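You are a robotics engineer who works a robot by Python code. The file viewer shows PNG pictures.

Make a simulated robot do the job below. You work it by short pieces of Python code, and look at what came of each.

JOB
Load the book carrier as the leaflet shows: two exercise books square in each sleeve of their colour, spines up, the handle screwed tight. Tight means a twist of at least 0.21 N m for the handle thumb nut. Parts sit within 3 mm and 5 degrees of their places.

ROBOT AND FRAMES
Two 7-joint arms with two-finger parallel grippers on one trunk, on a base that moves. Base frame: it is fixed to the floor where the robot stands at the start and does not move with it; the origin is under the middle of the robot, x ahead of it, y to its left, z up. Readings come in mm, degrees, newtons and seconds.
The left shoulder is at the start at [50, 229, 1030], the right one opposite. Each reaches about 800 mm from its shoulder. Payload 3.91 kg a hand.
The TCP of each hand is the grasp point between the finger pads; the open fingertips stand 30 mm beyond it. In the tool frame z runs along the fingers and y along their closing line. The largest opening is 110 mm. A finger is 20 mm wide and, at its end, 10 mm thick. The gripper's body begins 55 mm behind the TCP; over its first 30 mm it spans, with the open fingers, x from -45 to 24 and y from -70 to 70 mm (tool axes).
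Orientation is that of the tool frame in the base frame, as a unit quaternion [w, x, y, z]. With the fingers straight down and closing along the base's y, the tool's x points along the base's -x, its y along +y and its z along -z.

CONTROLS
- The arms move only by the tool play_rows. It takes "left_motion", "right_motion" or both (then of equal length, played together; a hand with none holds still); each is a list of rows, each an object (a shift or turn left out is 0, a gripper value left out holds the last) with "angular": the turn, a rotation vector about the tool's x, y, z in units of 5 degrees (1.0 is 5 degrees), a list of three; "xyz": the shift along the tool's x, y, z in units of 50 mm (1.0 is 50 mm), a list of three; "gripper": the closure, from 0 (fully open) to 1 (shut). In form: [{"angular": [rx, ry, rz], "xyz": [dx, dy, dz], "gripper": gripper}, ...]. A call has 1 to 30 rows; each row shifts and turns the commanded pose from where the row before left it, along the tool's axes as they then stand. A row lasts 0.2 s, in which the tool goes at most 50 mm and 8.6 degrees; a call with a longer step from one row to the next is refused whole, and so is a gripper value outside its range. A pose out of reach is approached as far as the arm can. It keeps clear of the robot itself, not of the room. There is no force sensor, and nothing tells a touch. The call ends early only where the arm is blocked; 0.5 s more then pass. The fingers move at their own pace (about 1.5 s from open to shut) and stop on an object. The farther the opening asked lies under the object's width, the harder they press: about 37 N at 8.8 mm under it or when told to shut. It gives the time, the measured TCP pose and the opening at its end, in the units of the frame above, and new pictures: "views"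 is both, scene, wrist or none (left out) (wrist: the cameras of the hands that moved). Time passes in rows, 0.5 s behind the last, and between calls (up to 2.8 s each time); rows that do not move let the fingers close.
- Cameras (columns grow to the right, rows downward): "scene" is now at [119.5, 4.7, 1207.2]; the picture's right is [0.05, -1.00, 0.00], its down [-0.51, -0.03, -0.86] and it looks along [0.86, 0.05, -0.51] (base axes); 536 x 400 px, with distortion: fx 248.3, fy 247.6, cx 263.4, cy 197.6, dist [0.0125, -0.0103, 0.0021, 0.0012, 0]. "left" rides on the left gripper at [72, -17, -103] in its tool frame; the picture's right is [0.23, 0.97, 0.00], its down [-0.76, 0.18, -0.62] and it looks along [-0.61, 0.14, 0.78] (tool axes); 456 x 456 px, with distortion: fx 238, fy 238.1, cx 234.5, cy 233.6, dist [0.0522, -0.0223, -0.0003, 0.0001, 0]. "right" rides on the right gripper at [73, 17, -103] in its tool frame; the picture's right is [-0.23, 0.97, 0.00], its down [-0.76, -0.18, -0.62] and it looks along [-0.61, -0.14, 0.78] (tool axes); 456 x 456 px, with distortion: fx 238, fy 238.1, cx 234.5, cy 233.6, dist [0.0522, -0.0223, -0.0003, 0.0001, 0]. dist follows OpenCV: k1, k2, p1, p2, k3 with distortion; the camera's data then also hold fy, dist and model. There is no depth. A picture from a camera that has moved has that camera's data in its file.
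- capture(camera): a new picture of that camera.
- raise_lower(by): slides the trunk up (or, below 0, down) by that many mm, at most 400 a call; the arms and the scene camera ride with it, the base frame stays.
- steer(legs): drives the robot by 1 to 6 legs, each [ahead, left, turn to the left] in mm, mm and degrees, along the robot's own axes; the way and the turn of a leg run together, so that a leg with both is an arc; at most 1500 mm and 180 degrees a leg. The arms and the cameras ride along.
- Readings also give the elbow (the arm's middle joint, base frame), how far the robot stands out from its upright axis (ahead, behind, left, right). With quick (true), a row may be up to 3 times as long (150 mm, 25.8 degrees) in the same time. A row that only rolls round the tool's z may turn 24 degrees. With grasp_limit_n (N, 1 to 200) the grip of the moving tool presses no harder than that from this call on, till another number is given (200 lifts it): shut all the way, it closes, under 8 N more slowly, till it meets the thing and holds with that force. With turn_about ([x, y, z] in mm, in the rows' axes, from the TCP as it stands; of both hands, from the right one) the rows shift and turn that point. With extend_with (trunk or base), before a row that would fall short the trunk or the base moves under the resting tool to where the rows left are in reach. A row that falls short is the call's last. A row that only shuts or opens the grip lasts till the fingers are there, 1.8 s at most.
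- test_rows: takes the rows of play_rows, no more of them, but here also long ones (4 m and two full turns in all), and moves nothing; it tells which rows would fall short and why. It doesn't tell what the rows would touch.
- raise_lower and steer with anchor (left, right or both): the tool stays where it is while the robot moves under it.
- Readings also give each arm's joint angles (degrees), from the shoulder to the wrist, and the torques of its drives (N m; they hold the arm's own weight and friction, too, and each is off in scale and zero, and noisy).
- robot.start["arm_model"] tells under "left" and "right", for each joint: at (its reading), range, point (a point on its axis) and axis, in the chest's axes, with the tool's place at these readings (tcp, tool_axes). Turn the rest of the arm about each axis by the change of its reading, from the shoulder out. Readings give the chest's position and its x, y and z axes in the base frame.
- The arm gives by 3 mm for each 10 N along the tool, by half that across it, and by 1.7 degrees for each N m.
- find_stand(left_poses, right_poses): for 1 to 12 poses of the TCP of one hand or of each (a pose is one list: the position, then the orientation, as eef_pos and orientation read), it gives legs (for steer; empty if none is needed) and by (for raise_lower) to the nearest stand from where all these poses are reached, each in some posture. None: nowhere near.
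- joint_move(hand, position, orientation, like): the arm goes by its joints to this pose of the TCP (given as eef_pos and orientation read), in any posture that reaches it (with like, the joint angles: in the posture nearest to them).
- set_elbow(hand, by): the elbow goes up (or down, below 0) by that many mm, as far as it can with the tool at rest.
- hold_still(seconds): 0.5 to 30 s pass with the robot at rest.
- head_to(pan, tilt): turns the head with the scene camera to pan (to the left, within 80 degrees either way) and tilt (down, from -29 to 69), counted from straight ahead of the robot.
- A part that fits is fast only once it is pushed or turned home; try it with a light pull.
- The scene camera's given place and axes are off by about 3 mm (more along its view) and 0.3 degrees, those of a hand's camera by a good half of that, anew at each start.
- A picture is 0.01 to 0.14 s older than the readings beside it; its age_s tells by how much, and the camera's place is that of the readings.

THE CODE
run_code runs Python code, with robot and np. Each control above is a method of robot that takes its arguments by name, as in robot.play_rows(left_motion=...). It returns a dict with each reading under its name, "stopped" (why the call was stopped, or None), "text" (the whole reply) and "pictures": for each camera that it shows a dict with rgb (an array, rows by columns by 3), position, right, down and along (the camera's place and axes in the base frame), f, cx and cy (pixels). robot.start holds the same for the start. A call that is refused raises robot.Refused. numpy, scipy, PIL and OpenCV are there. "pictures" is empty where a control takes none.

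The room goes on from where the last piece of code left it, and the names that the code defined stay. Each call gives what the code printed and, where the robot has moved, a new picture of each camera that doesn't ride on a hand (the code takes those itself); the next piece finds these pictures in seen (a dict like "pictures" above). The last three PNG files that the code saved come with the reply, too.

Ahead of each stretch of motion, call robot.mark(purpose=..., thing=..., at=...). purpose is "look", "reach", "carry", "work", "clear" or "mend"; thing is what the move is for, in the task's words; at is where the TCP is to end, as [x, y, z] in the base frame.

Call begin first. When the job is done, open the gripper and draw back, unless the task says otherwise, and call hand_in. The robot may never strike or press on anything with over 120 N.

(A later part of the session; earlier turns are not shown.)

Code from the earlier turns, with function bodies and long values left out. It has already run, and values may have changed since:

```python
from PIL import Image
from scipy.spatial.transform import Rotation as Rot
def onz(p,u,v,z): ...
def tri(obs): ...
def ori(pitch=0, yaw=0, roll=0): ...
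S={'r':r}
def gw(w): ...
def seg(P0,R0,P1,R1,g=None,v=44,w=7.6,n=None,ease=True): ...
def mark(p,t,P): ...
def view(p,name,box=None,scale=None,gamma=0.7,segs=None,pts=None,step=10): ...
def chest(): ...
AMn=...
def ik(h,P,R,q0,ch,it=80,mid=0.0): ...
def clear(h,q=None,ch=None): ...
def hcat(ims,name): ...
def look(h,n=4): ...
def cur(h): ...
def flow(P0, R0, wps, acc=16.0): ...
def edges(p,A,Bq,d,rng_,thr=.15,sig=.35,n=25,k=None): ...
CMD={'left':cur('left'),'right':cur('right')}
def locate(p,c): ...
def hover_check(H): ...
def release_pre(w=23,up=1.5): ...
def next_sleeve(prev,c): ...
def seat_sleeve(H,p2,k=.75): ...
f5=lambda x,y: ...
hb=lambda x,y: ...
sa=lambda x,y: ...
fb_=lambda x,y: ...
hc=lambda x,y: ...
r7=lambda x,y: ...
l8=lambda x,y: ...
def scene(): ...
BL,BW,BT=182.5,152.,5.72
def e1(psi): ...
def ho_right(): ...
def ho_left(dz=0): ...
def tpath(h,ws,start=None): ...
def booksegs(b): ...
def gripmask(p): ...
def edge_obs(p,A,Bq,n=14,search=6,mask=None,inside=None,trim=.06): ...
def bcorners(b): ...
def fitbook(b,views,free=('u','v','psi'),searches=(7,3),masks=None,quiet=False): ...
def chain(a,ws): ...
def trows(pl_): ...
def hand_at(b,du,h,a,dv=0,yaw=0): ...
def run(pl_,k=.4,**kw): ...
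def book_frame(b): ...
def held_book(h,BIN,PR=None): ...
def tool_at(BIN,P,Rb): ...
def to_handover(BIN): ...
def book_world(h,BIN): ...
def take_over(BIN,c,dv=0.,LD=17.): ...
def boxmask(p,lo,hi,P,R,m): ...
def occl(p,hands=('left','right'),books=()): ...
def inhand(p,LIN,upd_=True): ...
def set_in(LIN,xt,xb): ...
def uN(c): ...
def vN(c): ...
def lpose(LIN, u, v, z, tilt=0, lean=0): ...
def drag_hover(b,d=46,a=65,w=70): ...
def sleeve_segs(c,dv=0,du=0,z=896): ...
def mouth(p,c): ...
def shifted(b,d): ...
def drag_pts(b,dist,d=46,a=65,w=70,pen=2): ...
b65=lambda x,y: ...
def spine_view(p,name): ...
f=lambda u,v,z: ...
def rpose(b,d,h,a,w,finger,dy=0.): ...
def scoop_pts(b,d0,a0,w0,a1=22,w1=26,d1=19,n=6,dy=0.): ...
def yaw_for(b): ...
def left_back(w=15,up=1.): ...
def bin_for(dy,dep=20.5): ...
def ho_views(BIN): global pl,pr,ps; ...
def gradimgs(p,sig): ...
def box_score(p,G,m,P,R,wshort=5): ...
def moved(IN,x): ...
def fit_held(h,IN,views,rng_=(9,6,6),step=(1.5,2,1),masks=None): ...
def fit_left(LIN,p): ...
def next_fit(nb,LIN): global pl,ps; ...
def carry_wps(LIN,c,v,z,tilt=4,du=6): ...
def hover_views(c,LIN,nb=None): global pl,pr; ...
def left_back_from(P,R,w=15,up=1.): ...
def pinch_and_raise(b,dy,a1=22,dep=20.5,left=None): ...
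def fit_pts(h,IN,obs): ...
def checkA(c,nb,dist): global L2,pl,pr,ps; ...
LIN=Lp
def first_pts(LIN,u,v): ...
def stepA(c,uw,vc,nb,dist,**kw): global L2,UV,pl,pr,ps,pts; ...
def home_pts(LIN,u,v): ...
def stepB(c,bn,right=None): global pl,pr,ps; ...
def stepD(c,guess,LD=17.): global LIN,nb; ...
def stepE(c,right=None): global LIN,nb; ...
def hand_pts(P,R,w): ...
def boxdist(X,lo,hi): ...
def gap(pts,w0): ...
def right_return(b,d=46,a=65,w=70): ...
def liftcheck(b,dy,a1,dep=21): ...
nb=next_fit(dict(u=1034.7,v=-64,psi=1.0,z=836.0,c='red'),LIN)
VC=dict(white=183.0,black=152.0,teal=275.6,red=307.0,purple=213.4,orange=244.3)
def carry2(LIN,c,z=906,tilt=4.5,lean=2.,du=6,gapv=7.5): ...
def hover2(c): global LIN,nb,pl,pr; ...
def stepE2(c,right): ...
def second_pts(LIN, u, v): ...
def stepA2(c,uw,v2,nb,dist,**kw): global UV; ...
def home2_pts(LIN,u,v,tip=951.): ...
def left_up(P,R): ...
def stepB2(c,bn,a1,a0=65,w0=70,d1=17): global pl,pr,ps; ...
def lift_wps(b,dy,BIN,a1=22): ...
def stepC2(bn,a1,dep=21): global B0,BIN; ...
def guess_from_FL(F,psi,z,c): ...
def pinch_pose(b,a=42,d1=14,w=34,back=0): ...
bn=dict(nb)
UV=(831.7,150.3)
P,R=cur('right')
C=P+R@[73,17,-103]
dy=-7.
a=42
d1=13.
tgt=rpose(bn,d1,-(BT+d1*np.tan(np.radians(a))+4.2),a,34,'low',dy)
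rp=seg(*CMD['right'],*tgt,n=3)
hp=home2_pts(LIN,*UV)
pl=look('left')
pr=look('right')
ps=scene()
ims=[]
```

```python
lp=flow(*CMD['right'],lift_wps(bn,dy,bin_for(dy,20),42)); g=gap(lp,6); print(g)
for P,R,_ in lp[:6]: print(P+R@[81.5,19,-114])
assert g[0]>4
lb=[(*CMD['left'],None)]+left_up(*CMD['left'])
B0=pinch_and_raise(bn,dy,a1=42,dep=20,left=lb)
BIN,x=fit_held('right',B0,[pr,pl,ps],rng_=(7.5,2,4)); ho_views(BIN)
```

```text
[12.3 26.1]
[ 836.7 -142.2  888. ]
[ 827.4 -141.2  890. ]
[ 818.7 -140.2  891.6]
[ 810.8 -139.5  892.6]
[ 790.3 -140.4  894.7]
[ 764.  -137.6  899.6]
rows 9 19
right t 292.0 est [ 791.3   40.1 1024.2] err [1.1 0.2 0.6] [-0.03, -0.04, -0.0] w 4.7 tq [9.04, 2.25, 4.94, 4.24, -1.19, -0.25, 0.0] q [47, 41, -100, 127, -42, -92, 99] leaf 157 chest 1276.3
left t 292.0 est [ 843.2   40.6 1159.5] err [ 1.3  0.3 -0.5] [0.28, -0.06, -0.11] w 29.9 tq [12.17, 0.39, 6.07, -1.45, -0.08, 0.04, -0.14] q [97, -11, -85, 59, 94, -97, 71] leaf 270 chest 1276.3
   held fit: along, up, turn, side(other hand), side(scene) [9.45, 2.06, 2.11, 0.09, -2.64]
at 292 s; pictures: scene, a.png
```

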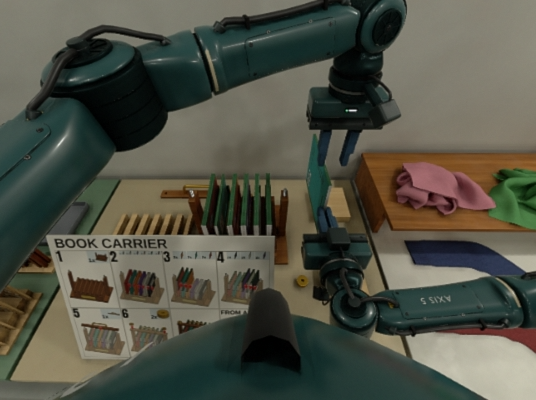

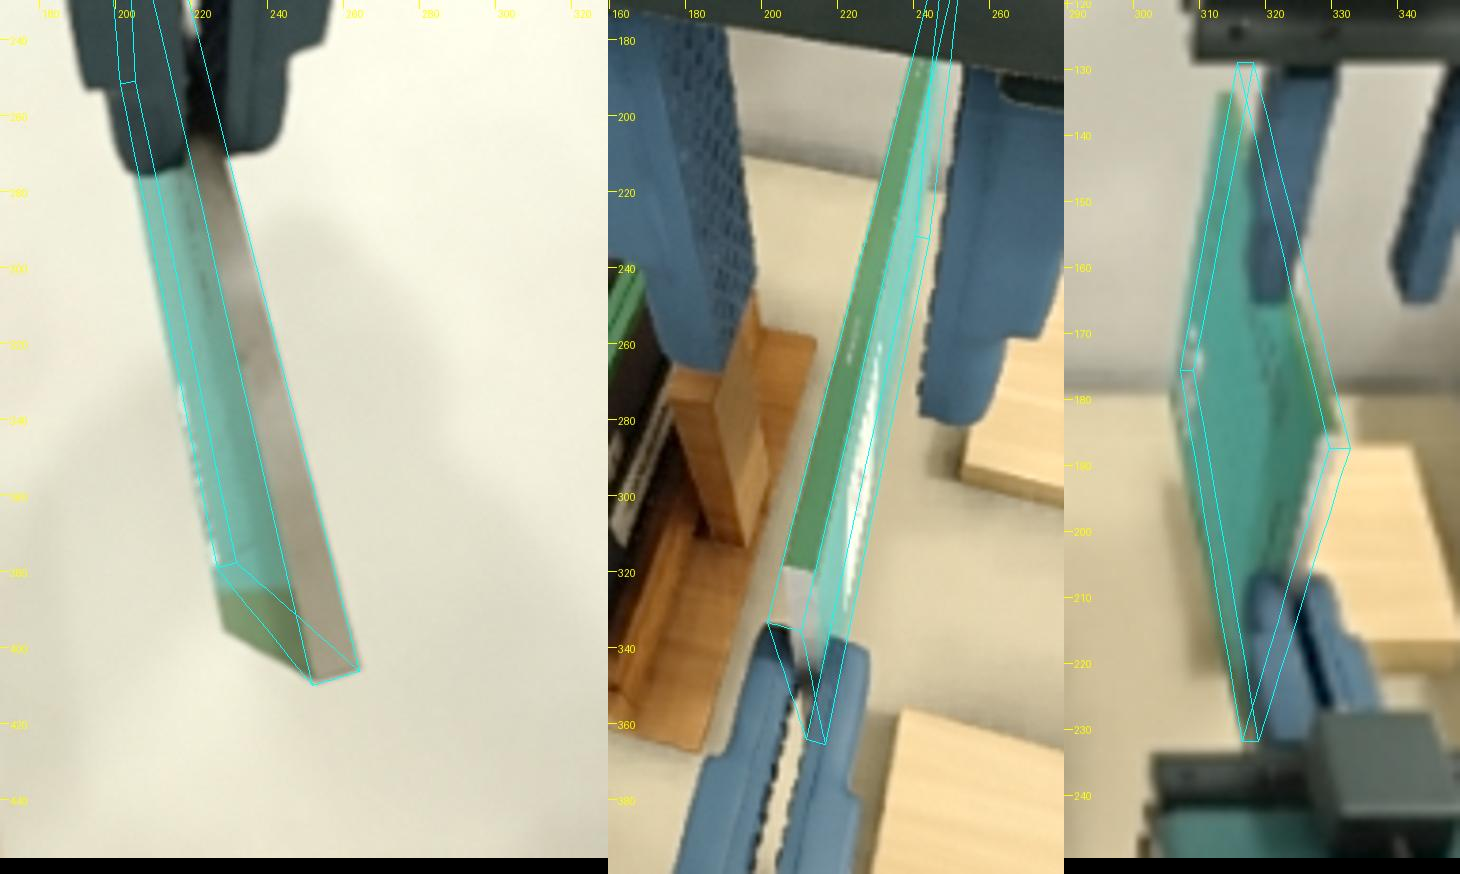

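```python
obs=[(pr,[0,-BW/2,0],(258.3,407.7)),(pl,[0,BW/2,0],(209.7,319.3)),(pr,[BL,-BW/2,0],(231,394.5)),(ps,[BL,BW/2,0],(314.3,133.5)),(ps,[0,BW/2,0],(329.7,186))]
BIN,x=fit_pts('right',B0,obs); ho_views(BIN); print(BIN[0]); print(book_world('right',BIN))
```

```text
[12.2  2.4 -2.4 -0.3] [ 0.6  0.2 -0.6  0.2  1.6 -0.1  1.1 -1.4  0.6 -2.1 -0.2 -0.1]
[-1.5  0.  22. ]
(array([ 813.3,   40.3, 1023. ]), array([[ 1.,  0.,  0.],
       [ 0.,  0., -1.],
       [-0.,  1.,  0.]]))
at 292 s; pictures: a.png
```

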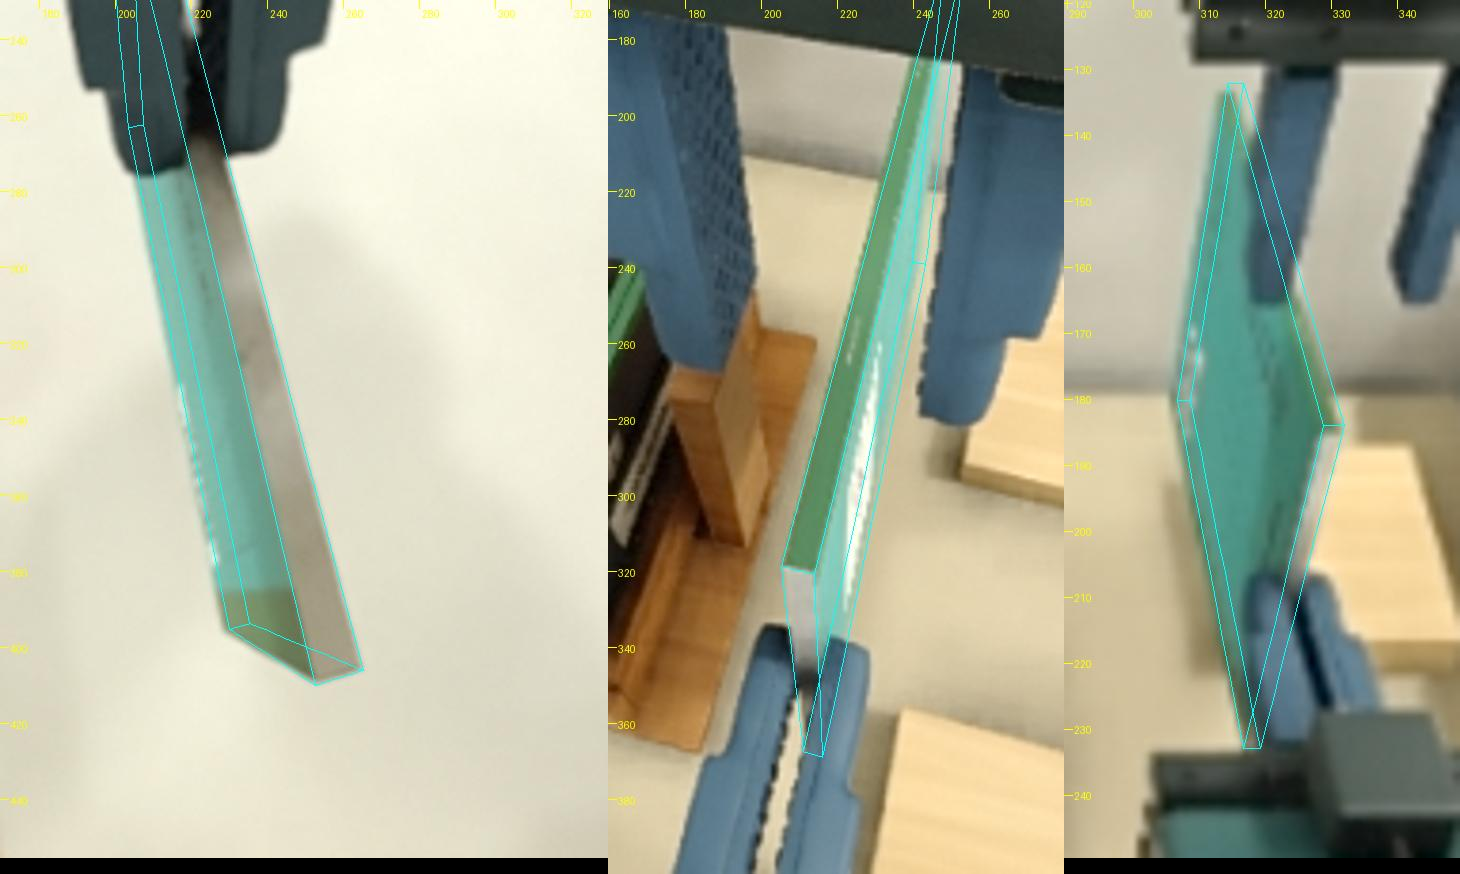

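```python
LIN=take_over(BIN,'teal',LD=14.)
pl=look('left'); ps=scene(); LIN=fit_left(LIN,pl); nb=None
print('first book top',edges(ps,[845,0,947],[900,0,947],[0,1,0],(VC['teal']-6,VC['teal']+13),sig=.3))
ims=[]
view(pl,'tmp_.jpg',(150,290,250,456),5,segs=held_book('left',LIN)); ims.append(Image.open('tmp_.jpg').copy())
view(ps,'tmp_.jpg',(285,262,320,298),22); ims.append(Image.open('tmp_.jpg').copy())
hcat(ims,'a.png')
Image.fromarray(robot.start['pictures']['scene']['rgb']).resize((1340,1000),Image.BICUBIC).save('b.png')
print({h:AMn[h]['rg'].tolist() for h in AMn})
```

```text
left t 293.3 est [ 858.2   40.6 1113.3] err [-0.8 -0.1  0.1] [0.01, -0.25, -0.17] w 29.9 tq [12.94, -0.84, 5.74, -1.04, -0.04, 0.07, -0.13] q [92, -12, -87, 54, 92, -94, 66] leaf 243 chest 1276.3
left grip 4.8 t 294.4 None
right grip 29.6 t 295.2 None
book in left hand [41.5 -0.4 91.7] turn 0.23
   book corners in hand: model 41.5 top [(41.44, 105)] bottom [(41.19, 48)]
   top 41.44 bottom 42.06 expected 42.06
first book top [(276.65, 12), (282.9, -18), (287.95, 3)]
{'left': [[-66.0, 170.0], [-23.0, 147.0], [-147.0, 147.0], [2.0, 144.0], [-164.0, 164.0], [-115.0, 115.0], [-172.0, 172.0]], 'right': [[-66.0, 170.0], [-23.0, 147.0], [-147.0, 147.0], [2.0, 144.0], [-164.0, 164.0], [-115.0, 115.0], [-172.0, 172.0]]}
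at 295 s; pictures: scene, a.png, b.png
```

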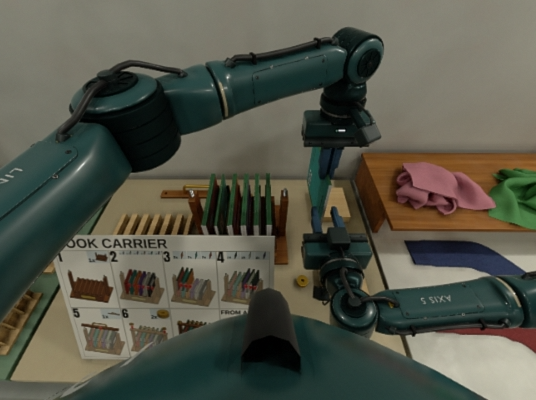

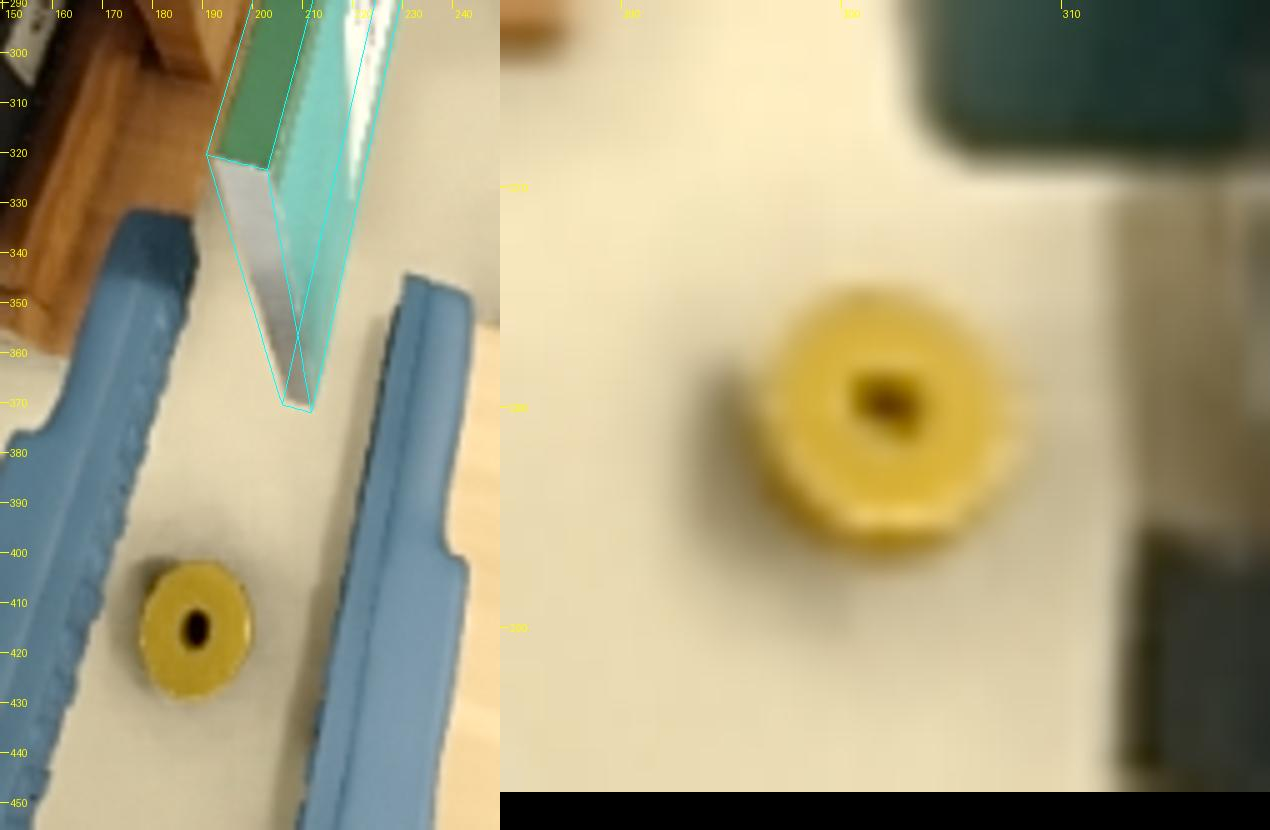

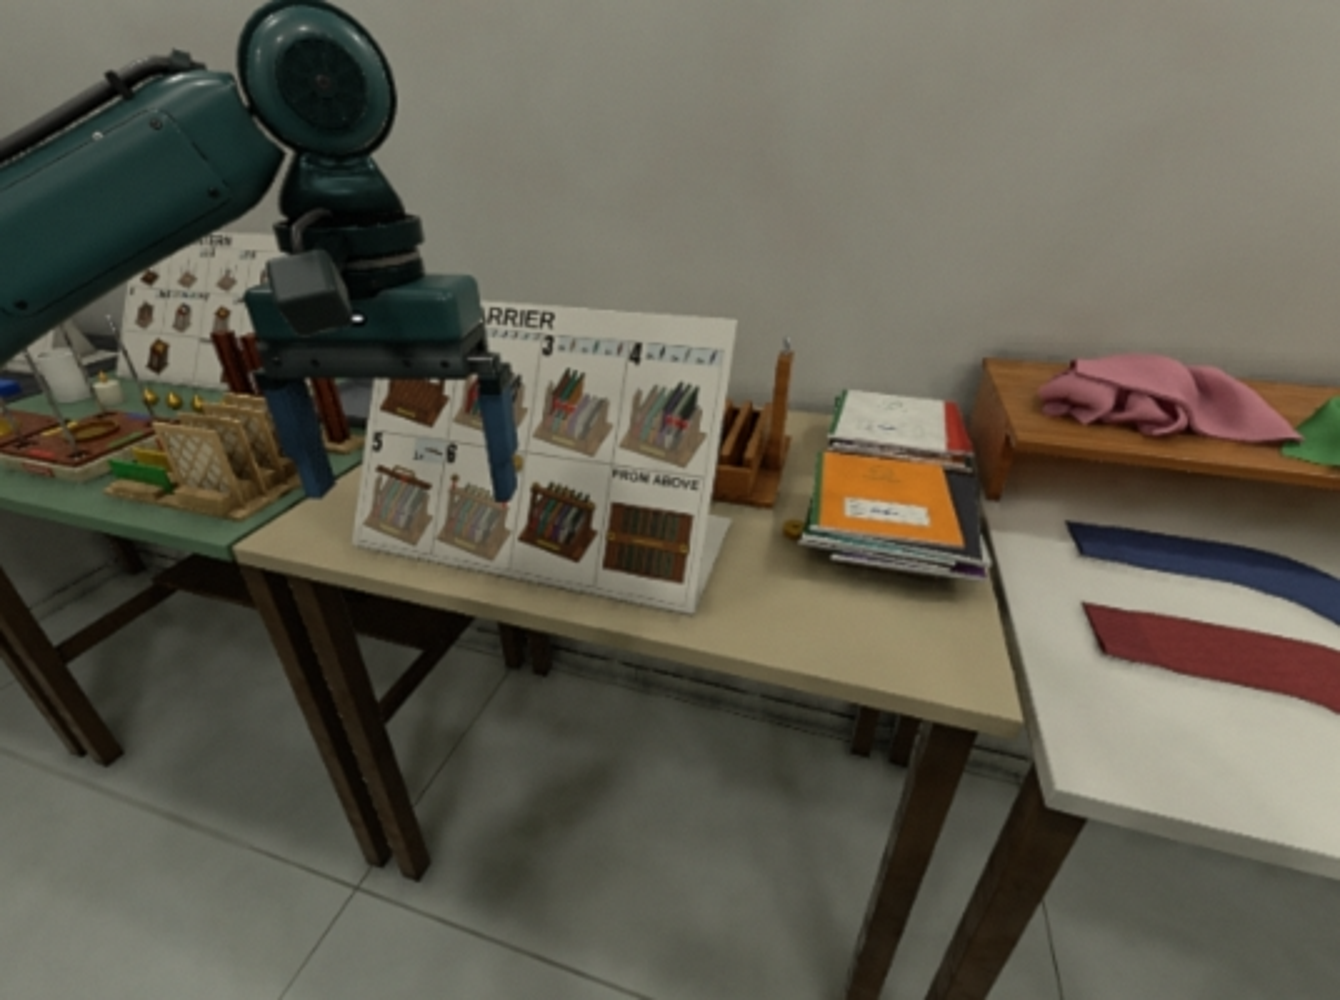

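```python
NA,e=tri([(pl,188.7,415.3),(ps,302,279.8)]); print(NA,e,onz(pl,188.7,415.3,790.5))
NA=np.array([*onz(pl,188.7,415.3,790.5)[:2],790.5]); assert np.linalg.norm(NA[:2]-[766,63])<8
P,R=CMD['right']; P1=P-R@[0,0,14]; Rn=ori(0,0); Ph=NA+[0,0,30+24]
Rm=R@Rot.from_rotvec(.75*Rot.from_matrix(R.T@Rn).as_rotvec()).as_matrix()
rp=[(P-R@[0,0,8],R,None),(P1,R,None)]+flow(P1,R,[(np.array([770,48,900.]),Rm,dict(b=30,w=8.4,g=gw(46))),(Ph,Rn,dict(v=34))])
q=S['r']['right_joint angles']
for P_,R_,_ in rp[::2]+rp[-1:]:
    q,e,pts_=ik('right',P_,R_,q,chest()); print(P_.round(),np.round(q),round(e,1),clear('right',q))
wp=carry2(LIN,'teal'); mark('carry','teal exercise book',wp[-1][0])
run({'left':flow(*CMD['left'],wp),'right':rp}); hover2('teal')
pr=look('right'); view(pr,'b.png',(130,200,330,400),6,pts=[NA])
```

```text
[767.   64.  792.1] [0.2, 0.2] [766.8  64.  790.5]
[ 783.   40. 1025.] [  47.   41. -101.  128.  -43.  -93.   98.] 0.0 163
[ 777.   40. 1022.] [  46.   41. -101.  129.  -42.  -93.   98.] 0.1 167
[ 775.   42. 1000.] [ 46.  41. -98. 130. -29. -91.  96.] 0.0 166
[774.  44. 967.] [ 48.  41. -93. 129.  -9. -88.  93.] 0.1 154
[772.  46. 935.] [ 49.  40. -89. 125.  12. -85.  88.] 0.1 132
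[770.  48. 903.] [ 51.  38. -86. 116.  31. -82.  82.] 0.2 107
[768.  58. 865.] [ 51.  33. -85. 104.  47. -80.  74.] 0.1 85
[767.  64. 844.] [ 51.  29. -85.  96.  54. -80.  68.] 0.0 85
[767.  64. 844.] [ 51.  29. -85.  96.  54. -80.  68.] 0.0 85
left t 298.6 est [ 863.1  263.8 1077.8] err [-1.3  1.3  1.4] [-0.19, 0.26, 0.04] w 4.8 tq [12.95, -1.32, 7.19, -0.81, -0.18, 0.06, -0.16] q [89, 29, -90, 94, 84, -89, 66] leaf 227 chest 1276.7
right t 298.6 est [766.3  64.2 844.6] err [-0.5  0.2  0.1] [-0.19, 0.11, -0.17] w 45.7 tq [11.38, 0.92, 5.12, 3.43, 0.05, -0.08, 0.06] q [50, 29, -84, 96, 54, -80, 68] leaf 85 chest 1276.7
   book corners in hand: model 41.7 top [(41.4, 155), (45.55, -54)] bottom [(35.9, 19), (41.45, -87), (47.95, 16)]
   top 41.4 bottom 41.2 expected 42.02
   mouth (model v 275.1 u 829.3): across [(262.57, 6), (270.07, -12), (278.12, 28), (281.62, 8), (285.42, -36)] right rim [(264.42, 7), (270.77, 28)] near wall [(829.72, -41)]
   first book top [(275.35, 9), (277.0, -8), (278.7, 7), (280.45, -13), (286.05, -13)]
   near bottom corner [835.1 268.8 907.5] far [1017.   270.3  922. ]
at 299 s; pictures: scene, a.png, b.png
```

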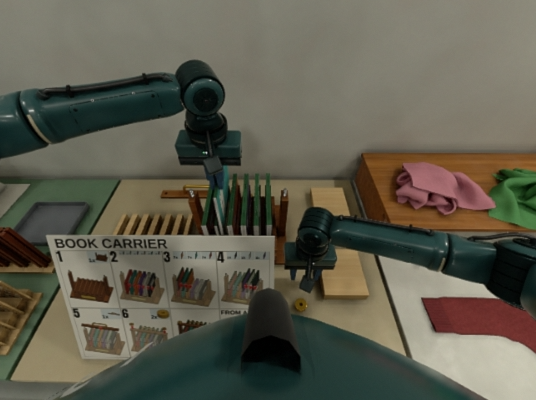

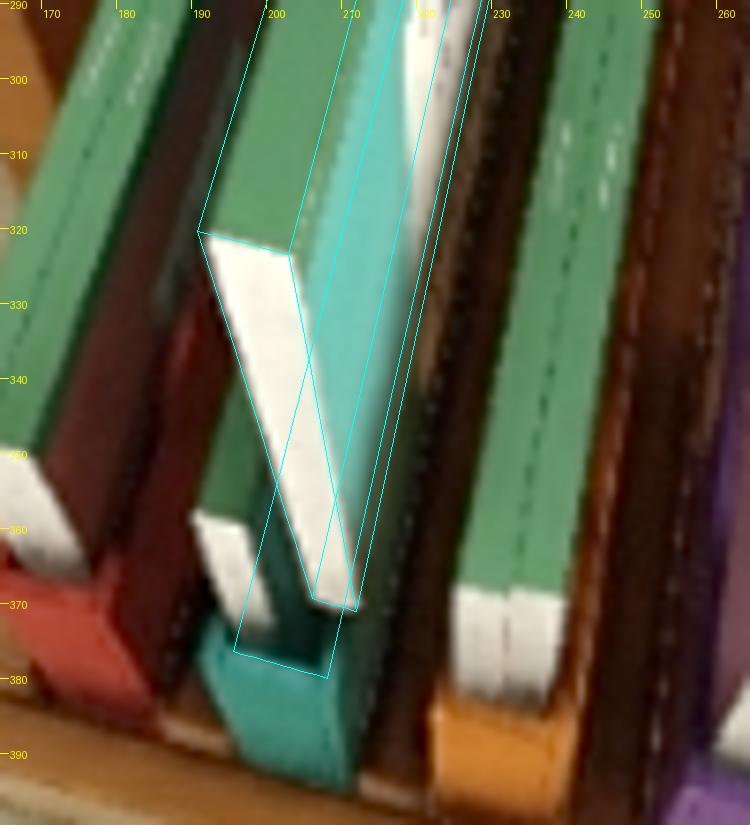

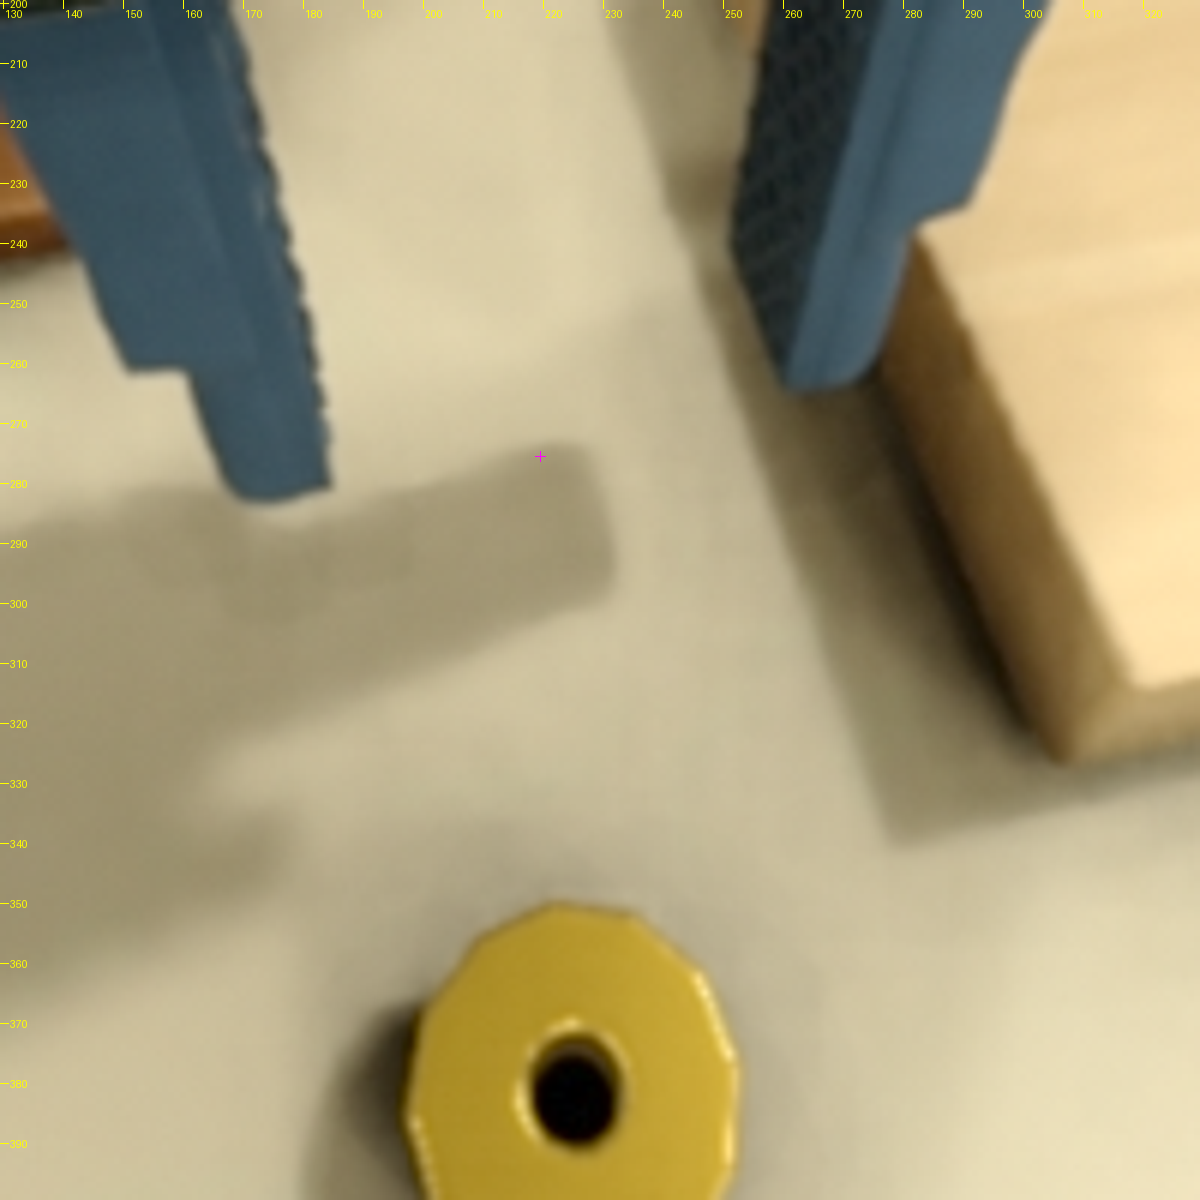

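```python
ps=scene()
print('nut',onz(pr,225.3,381,790.5),tri([(pr,225.3,381),(ps,300,303.5)]))
print('riser corner',onz(pr,318,313,807.2),onz(pr,307,326.5,775.5))
view(ps,'a.png',(240,180,390,330),7); view(pr,'b.png'); view(pl,'c.png')
```

```text
nut [706.3  74.9 790.5] (array([706.2,  75.3, 793.2]), [0.3, 0.3])
riser corner [724.1  16.3 807.2] [724.5  13.1 775.5]
at 299 s; pictures: a.png, b.png, c.png
```

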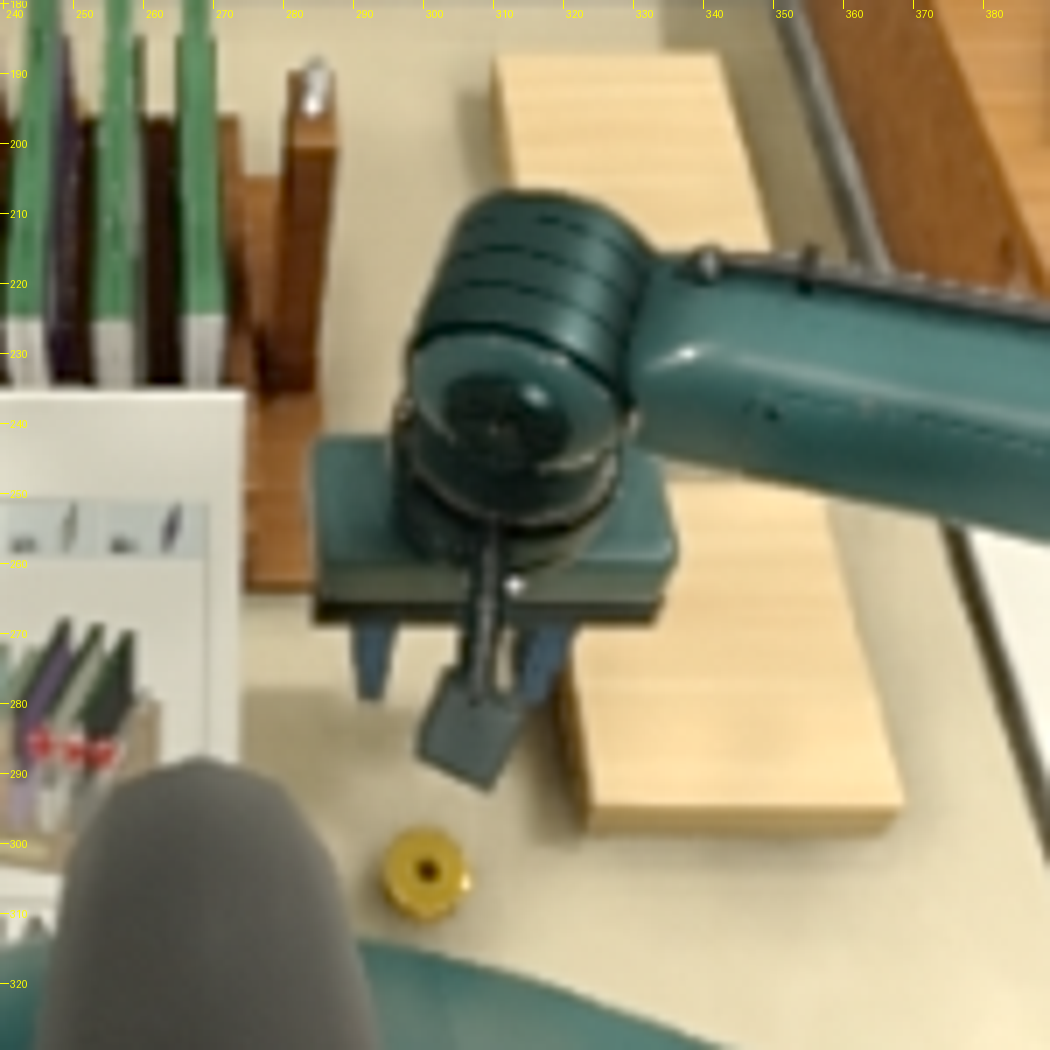

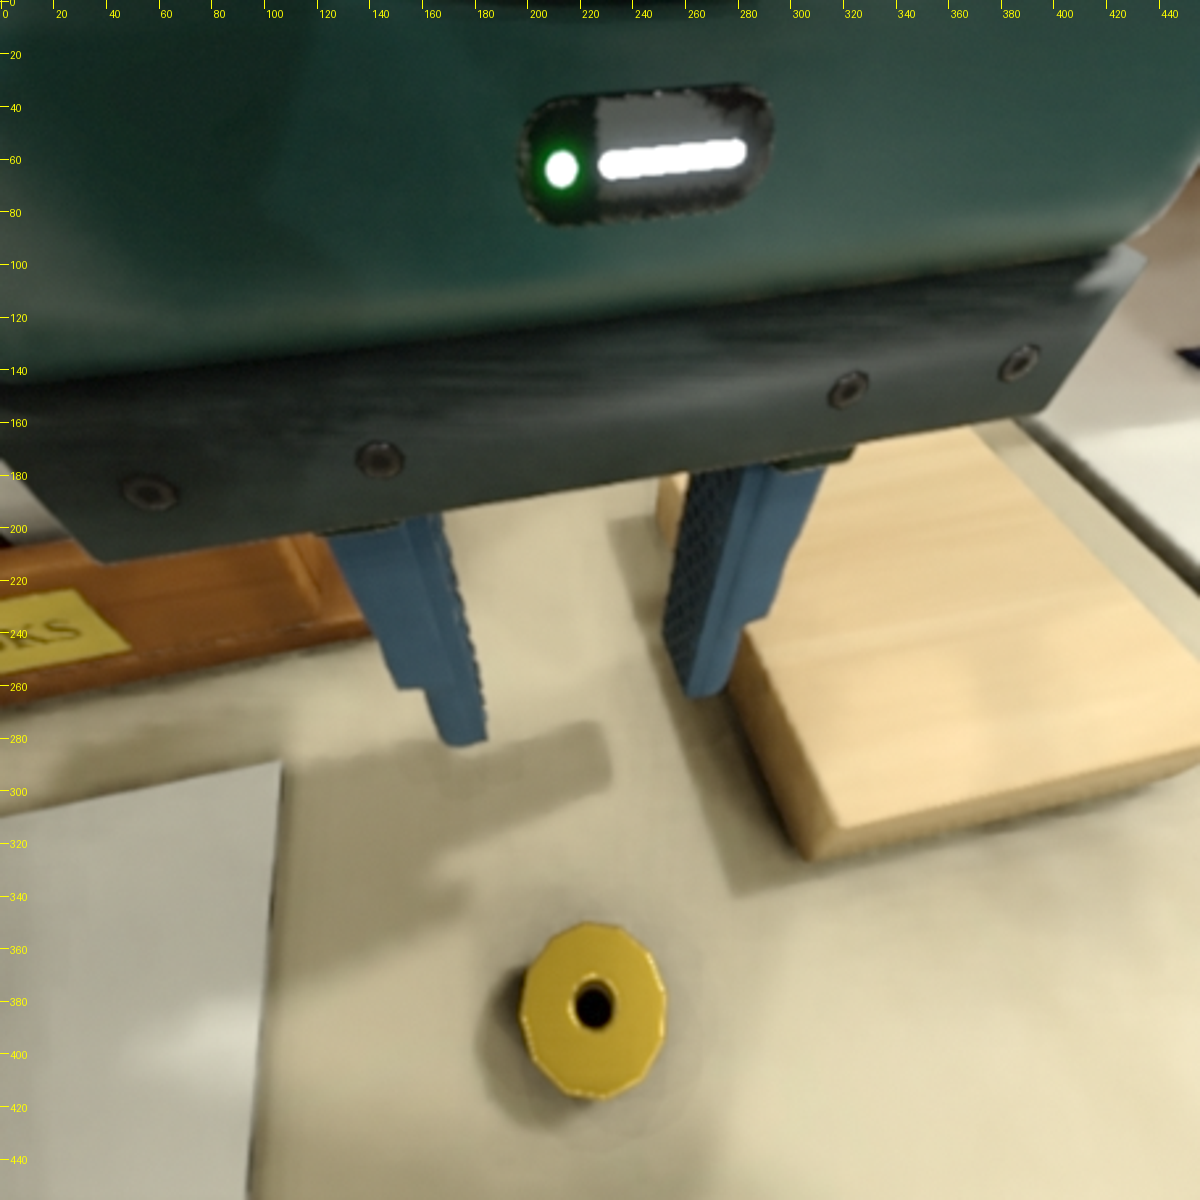

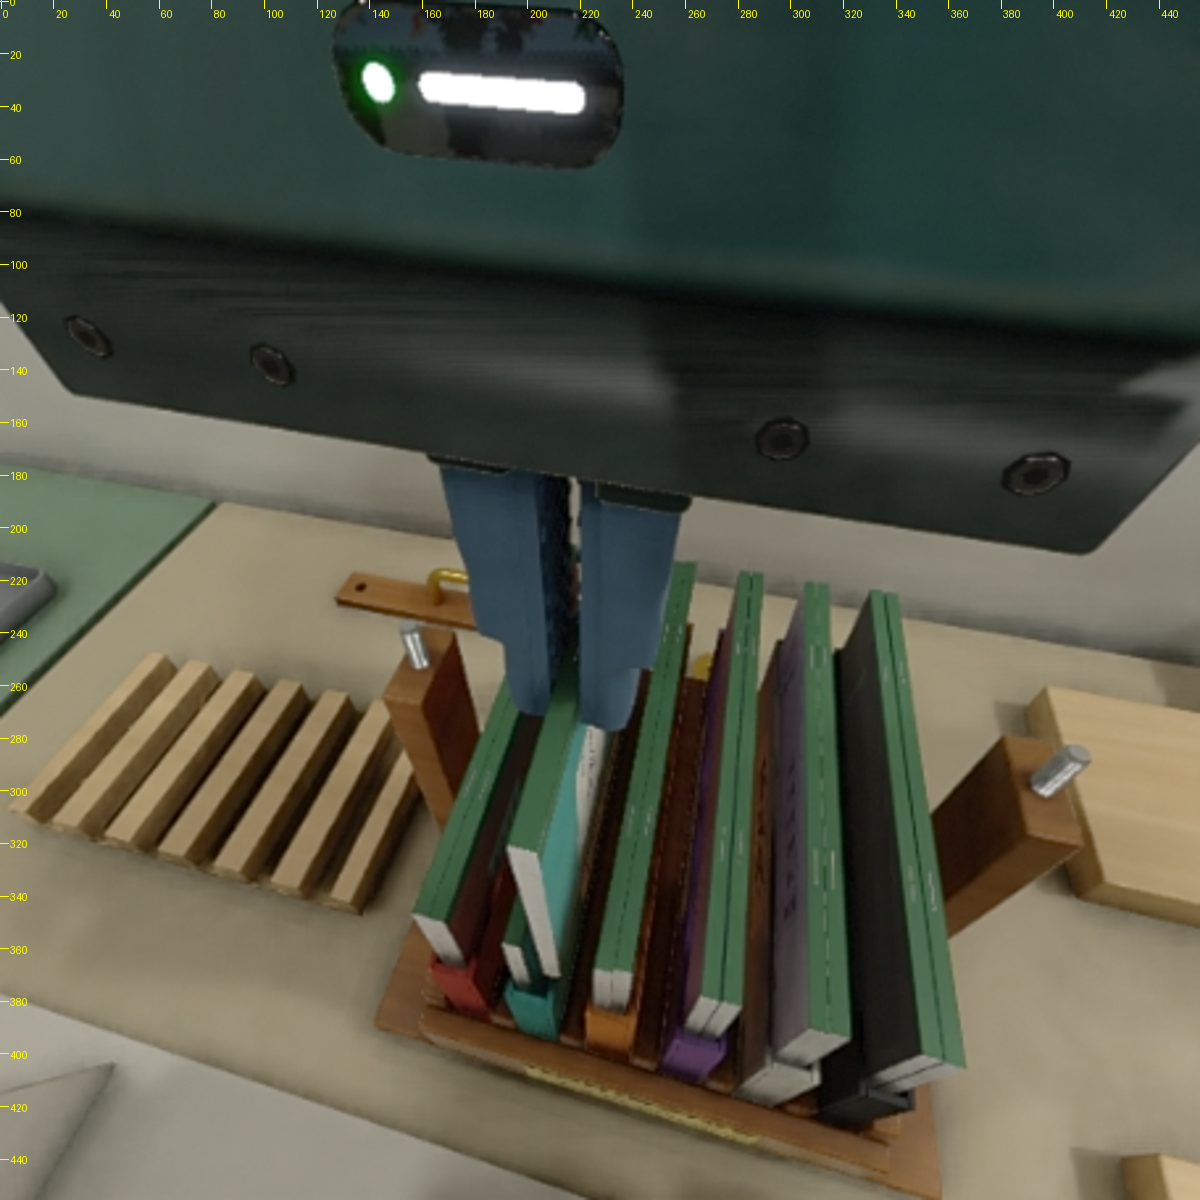

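```python
def leafgap(pts,w):
    a=np.array([735-591,0,1044-778.]); d=[]
    extra=np.array([[x,y,z] for x in (-45,) for y in (-20,20) for z in (-55,-85)]+[[x,y,z] for x in (60,102) for y in (-40,40) for z in (-90,-135)]+[[38*np.cos(t),38*np.sin(t),z] for t in np.arange(0,6.3,.5) for z in (-130,-160,-190,-220)])
    for P,R,_ in pts:
        X=np.vstack([hand_pts(P,R,w),extra@R.T+P]); t=np.clip(((X-[591,0,778])@a)/(a@a),0,1); C=np.array([591,0,778])+t[:,None]*a; C[:,1]=np.clip(X[:,1],142,563); d.append(np.linalg.norm(X-C,axis=1).min())
    return np.round(d)
NA=np.array([706.2,75.1,792.]); CMD['right']=(pr['P'],pr['R']); Rn=ori(0,88)
rp=flow(*CMD['right'],[(np.array([730,66,842.]),ori(0,60),dict(b=40,w=8.5)),(NA+[0,0,30+14],Rn,dict(w=8.5))],acc=24)
print(len(rp),leafgap(rp,46),gap(rp,46),leafgap([(NA+[0,0,15],Rn,None)],46))
assert leafgap(rp,46).min()>14
CMD['left']=(pl['P'],pl['R']); UV=(829.7,274.6)
mark('carry','teal exercise book',lpose(LIN,830.7,274.6,812)[0])
run({'left':second_pts(LIN,*UV),'right':rp},grasp_limit_n=12,k=0)
_=checkA('teal',None,0)
pr=look('right'); view(pr,'b.png',(150,200,300,350),7,pts=[NA])
```

```text
12 [40. 37. 32. 33. 35. 25. 21. 25. 29. 33. 30. 27.] [23.2 30.5] [30.]
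left t 301.4 est [ 869.9  272.4 1041.2] err [ 0.8 -0.7 -2.5] [0.23, -0.3, 0.08] w 5.0 tq [13.64, -0.64, 7.38, -0.43, -0.08, -0.02, -0.16] q [85, 28, -91, 90, 85, -87, 62] leaf 201 chest 1276.0
right t 301.4 est [706.   73.7 836.4] err [-0.2 -1.4  0.4] [0.13, -0.11, 0.26] w 45.7 tq [10.82, 1.18, 4.75, 2.94, 0.14, 0.02, 0.03] q [59, 30, -102, 105, 54, -72, -4] leaf 70 chest 1276.0
   book corners in hand: model 41.3 top [(41.55, 149), (45.3, -49)] bottom [(35.95, -26), (38.9, 26), (47.55, -20)]
   top 41.55 bottom 41.35 expected 41.35
at 301 s; pictures: scene, a.png, b.png
```

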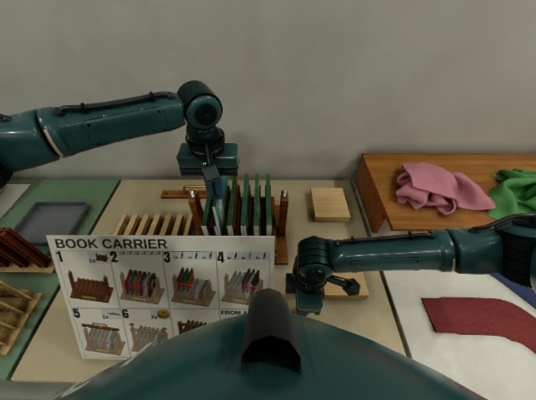

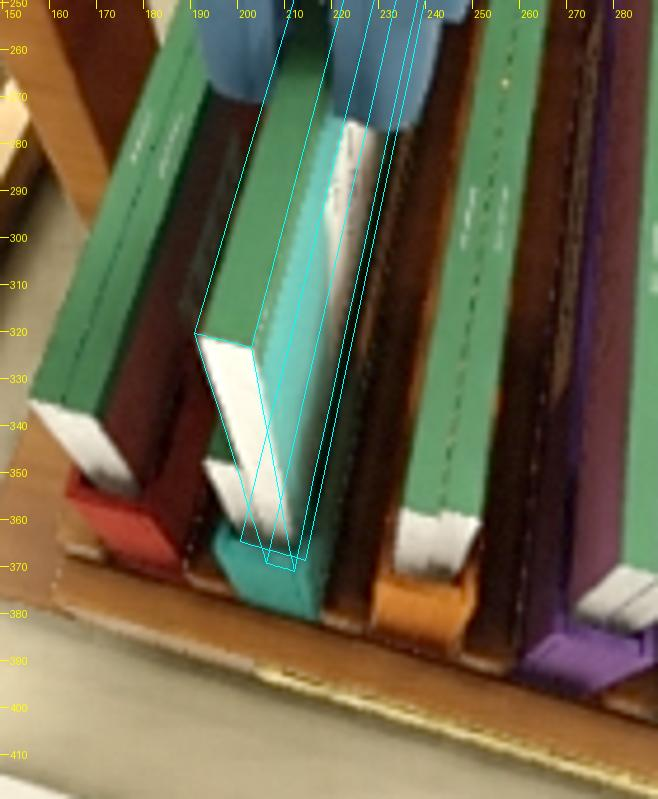

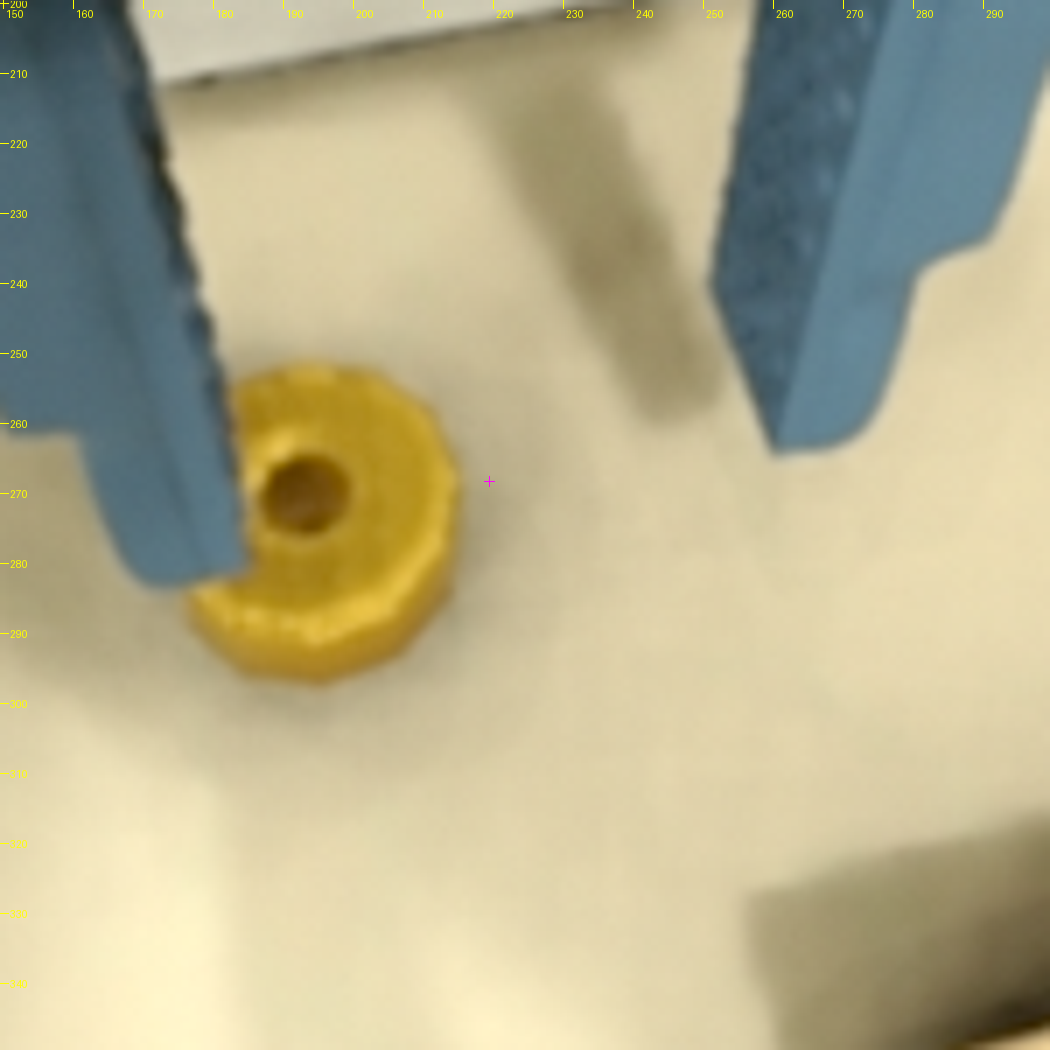

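```python
print('nut before',onz(pr,193,270,792),S['r']['time'])
UV=(829.7,275.0)
stepB2('teal',None,0)
view(pr,'b.png',(130,200,280,350),7,pts=[NA])
```

```text
nut before [688.6  78.4 792. ] 301.4
left t 303.1 est [872.6 273.4 979.5] err [ 0.5 -1.6 -1.5] [-0.12, -0.36, 0.05] w 12.8 tq [12.66, -0.26, 6.83, -0.1, -0.06, 0.01, -0.15] q [79, 28, -94, 86, 80, -80, 60] leaf 161 chest 1278.4
at 303 s; pictures: scene, a.png, b.png
```

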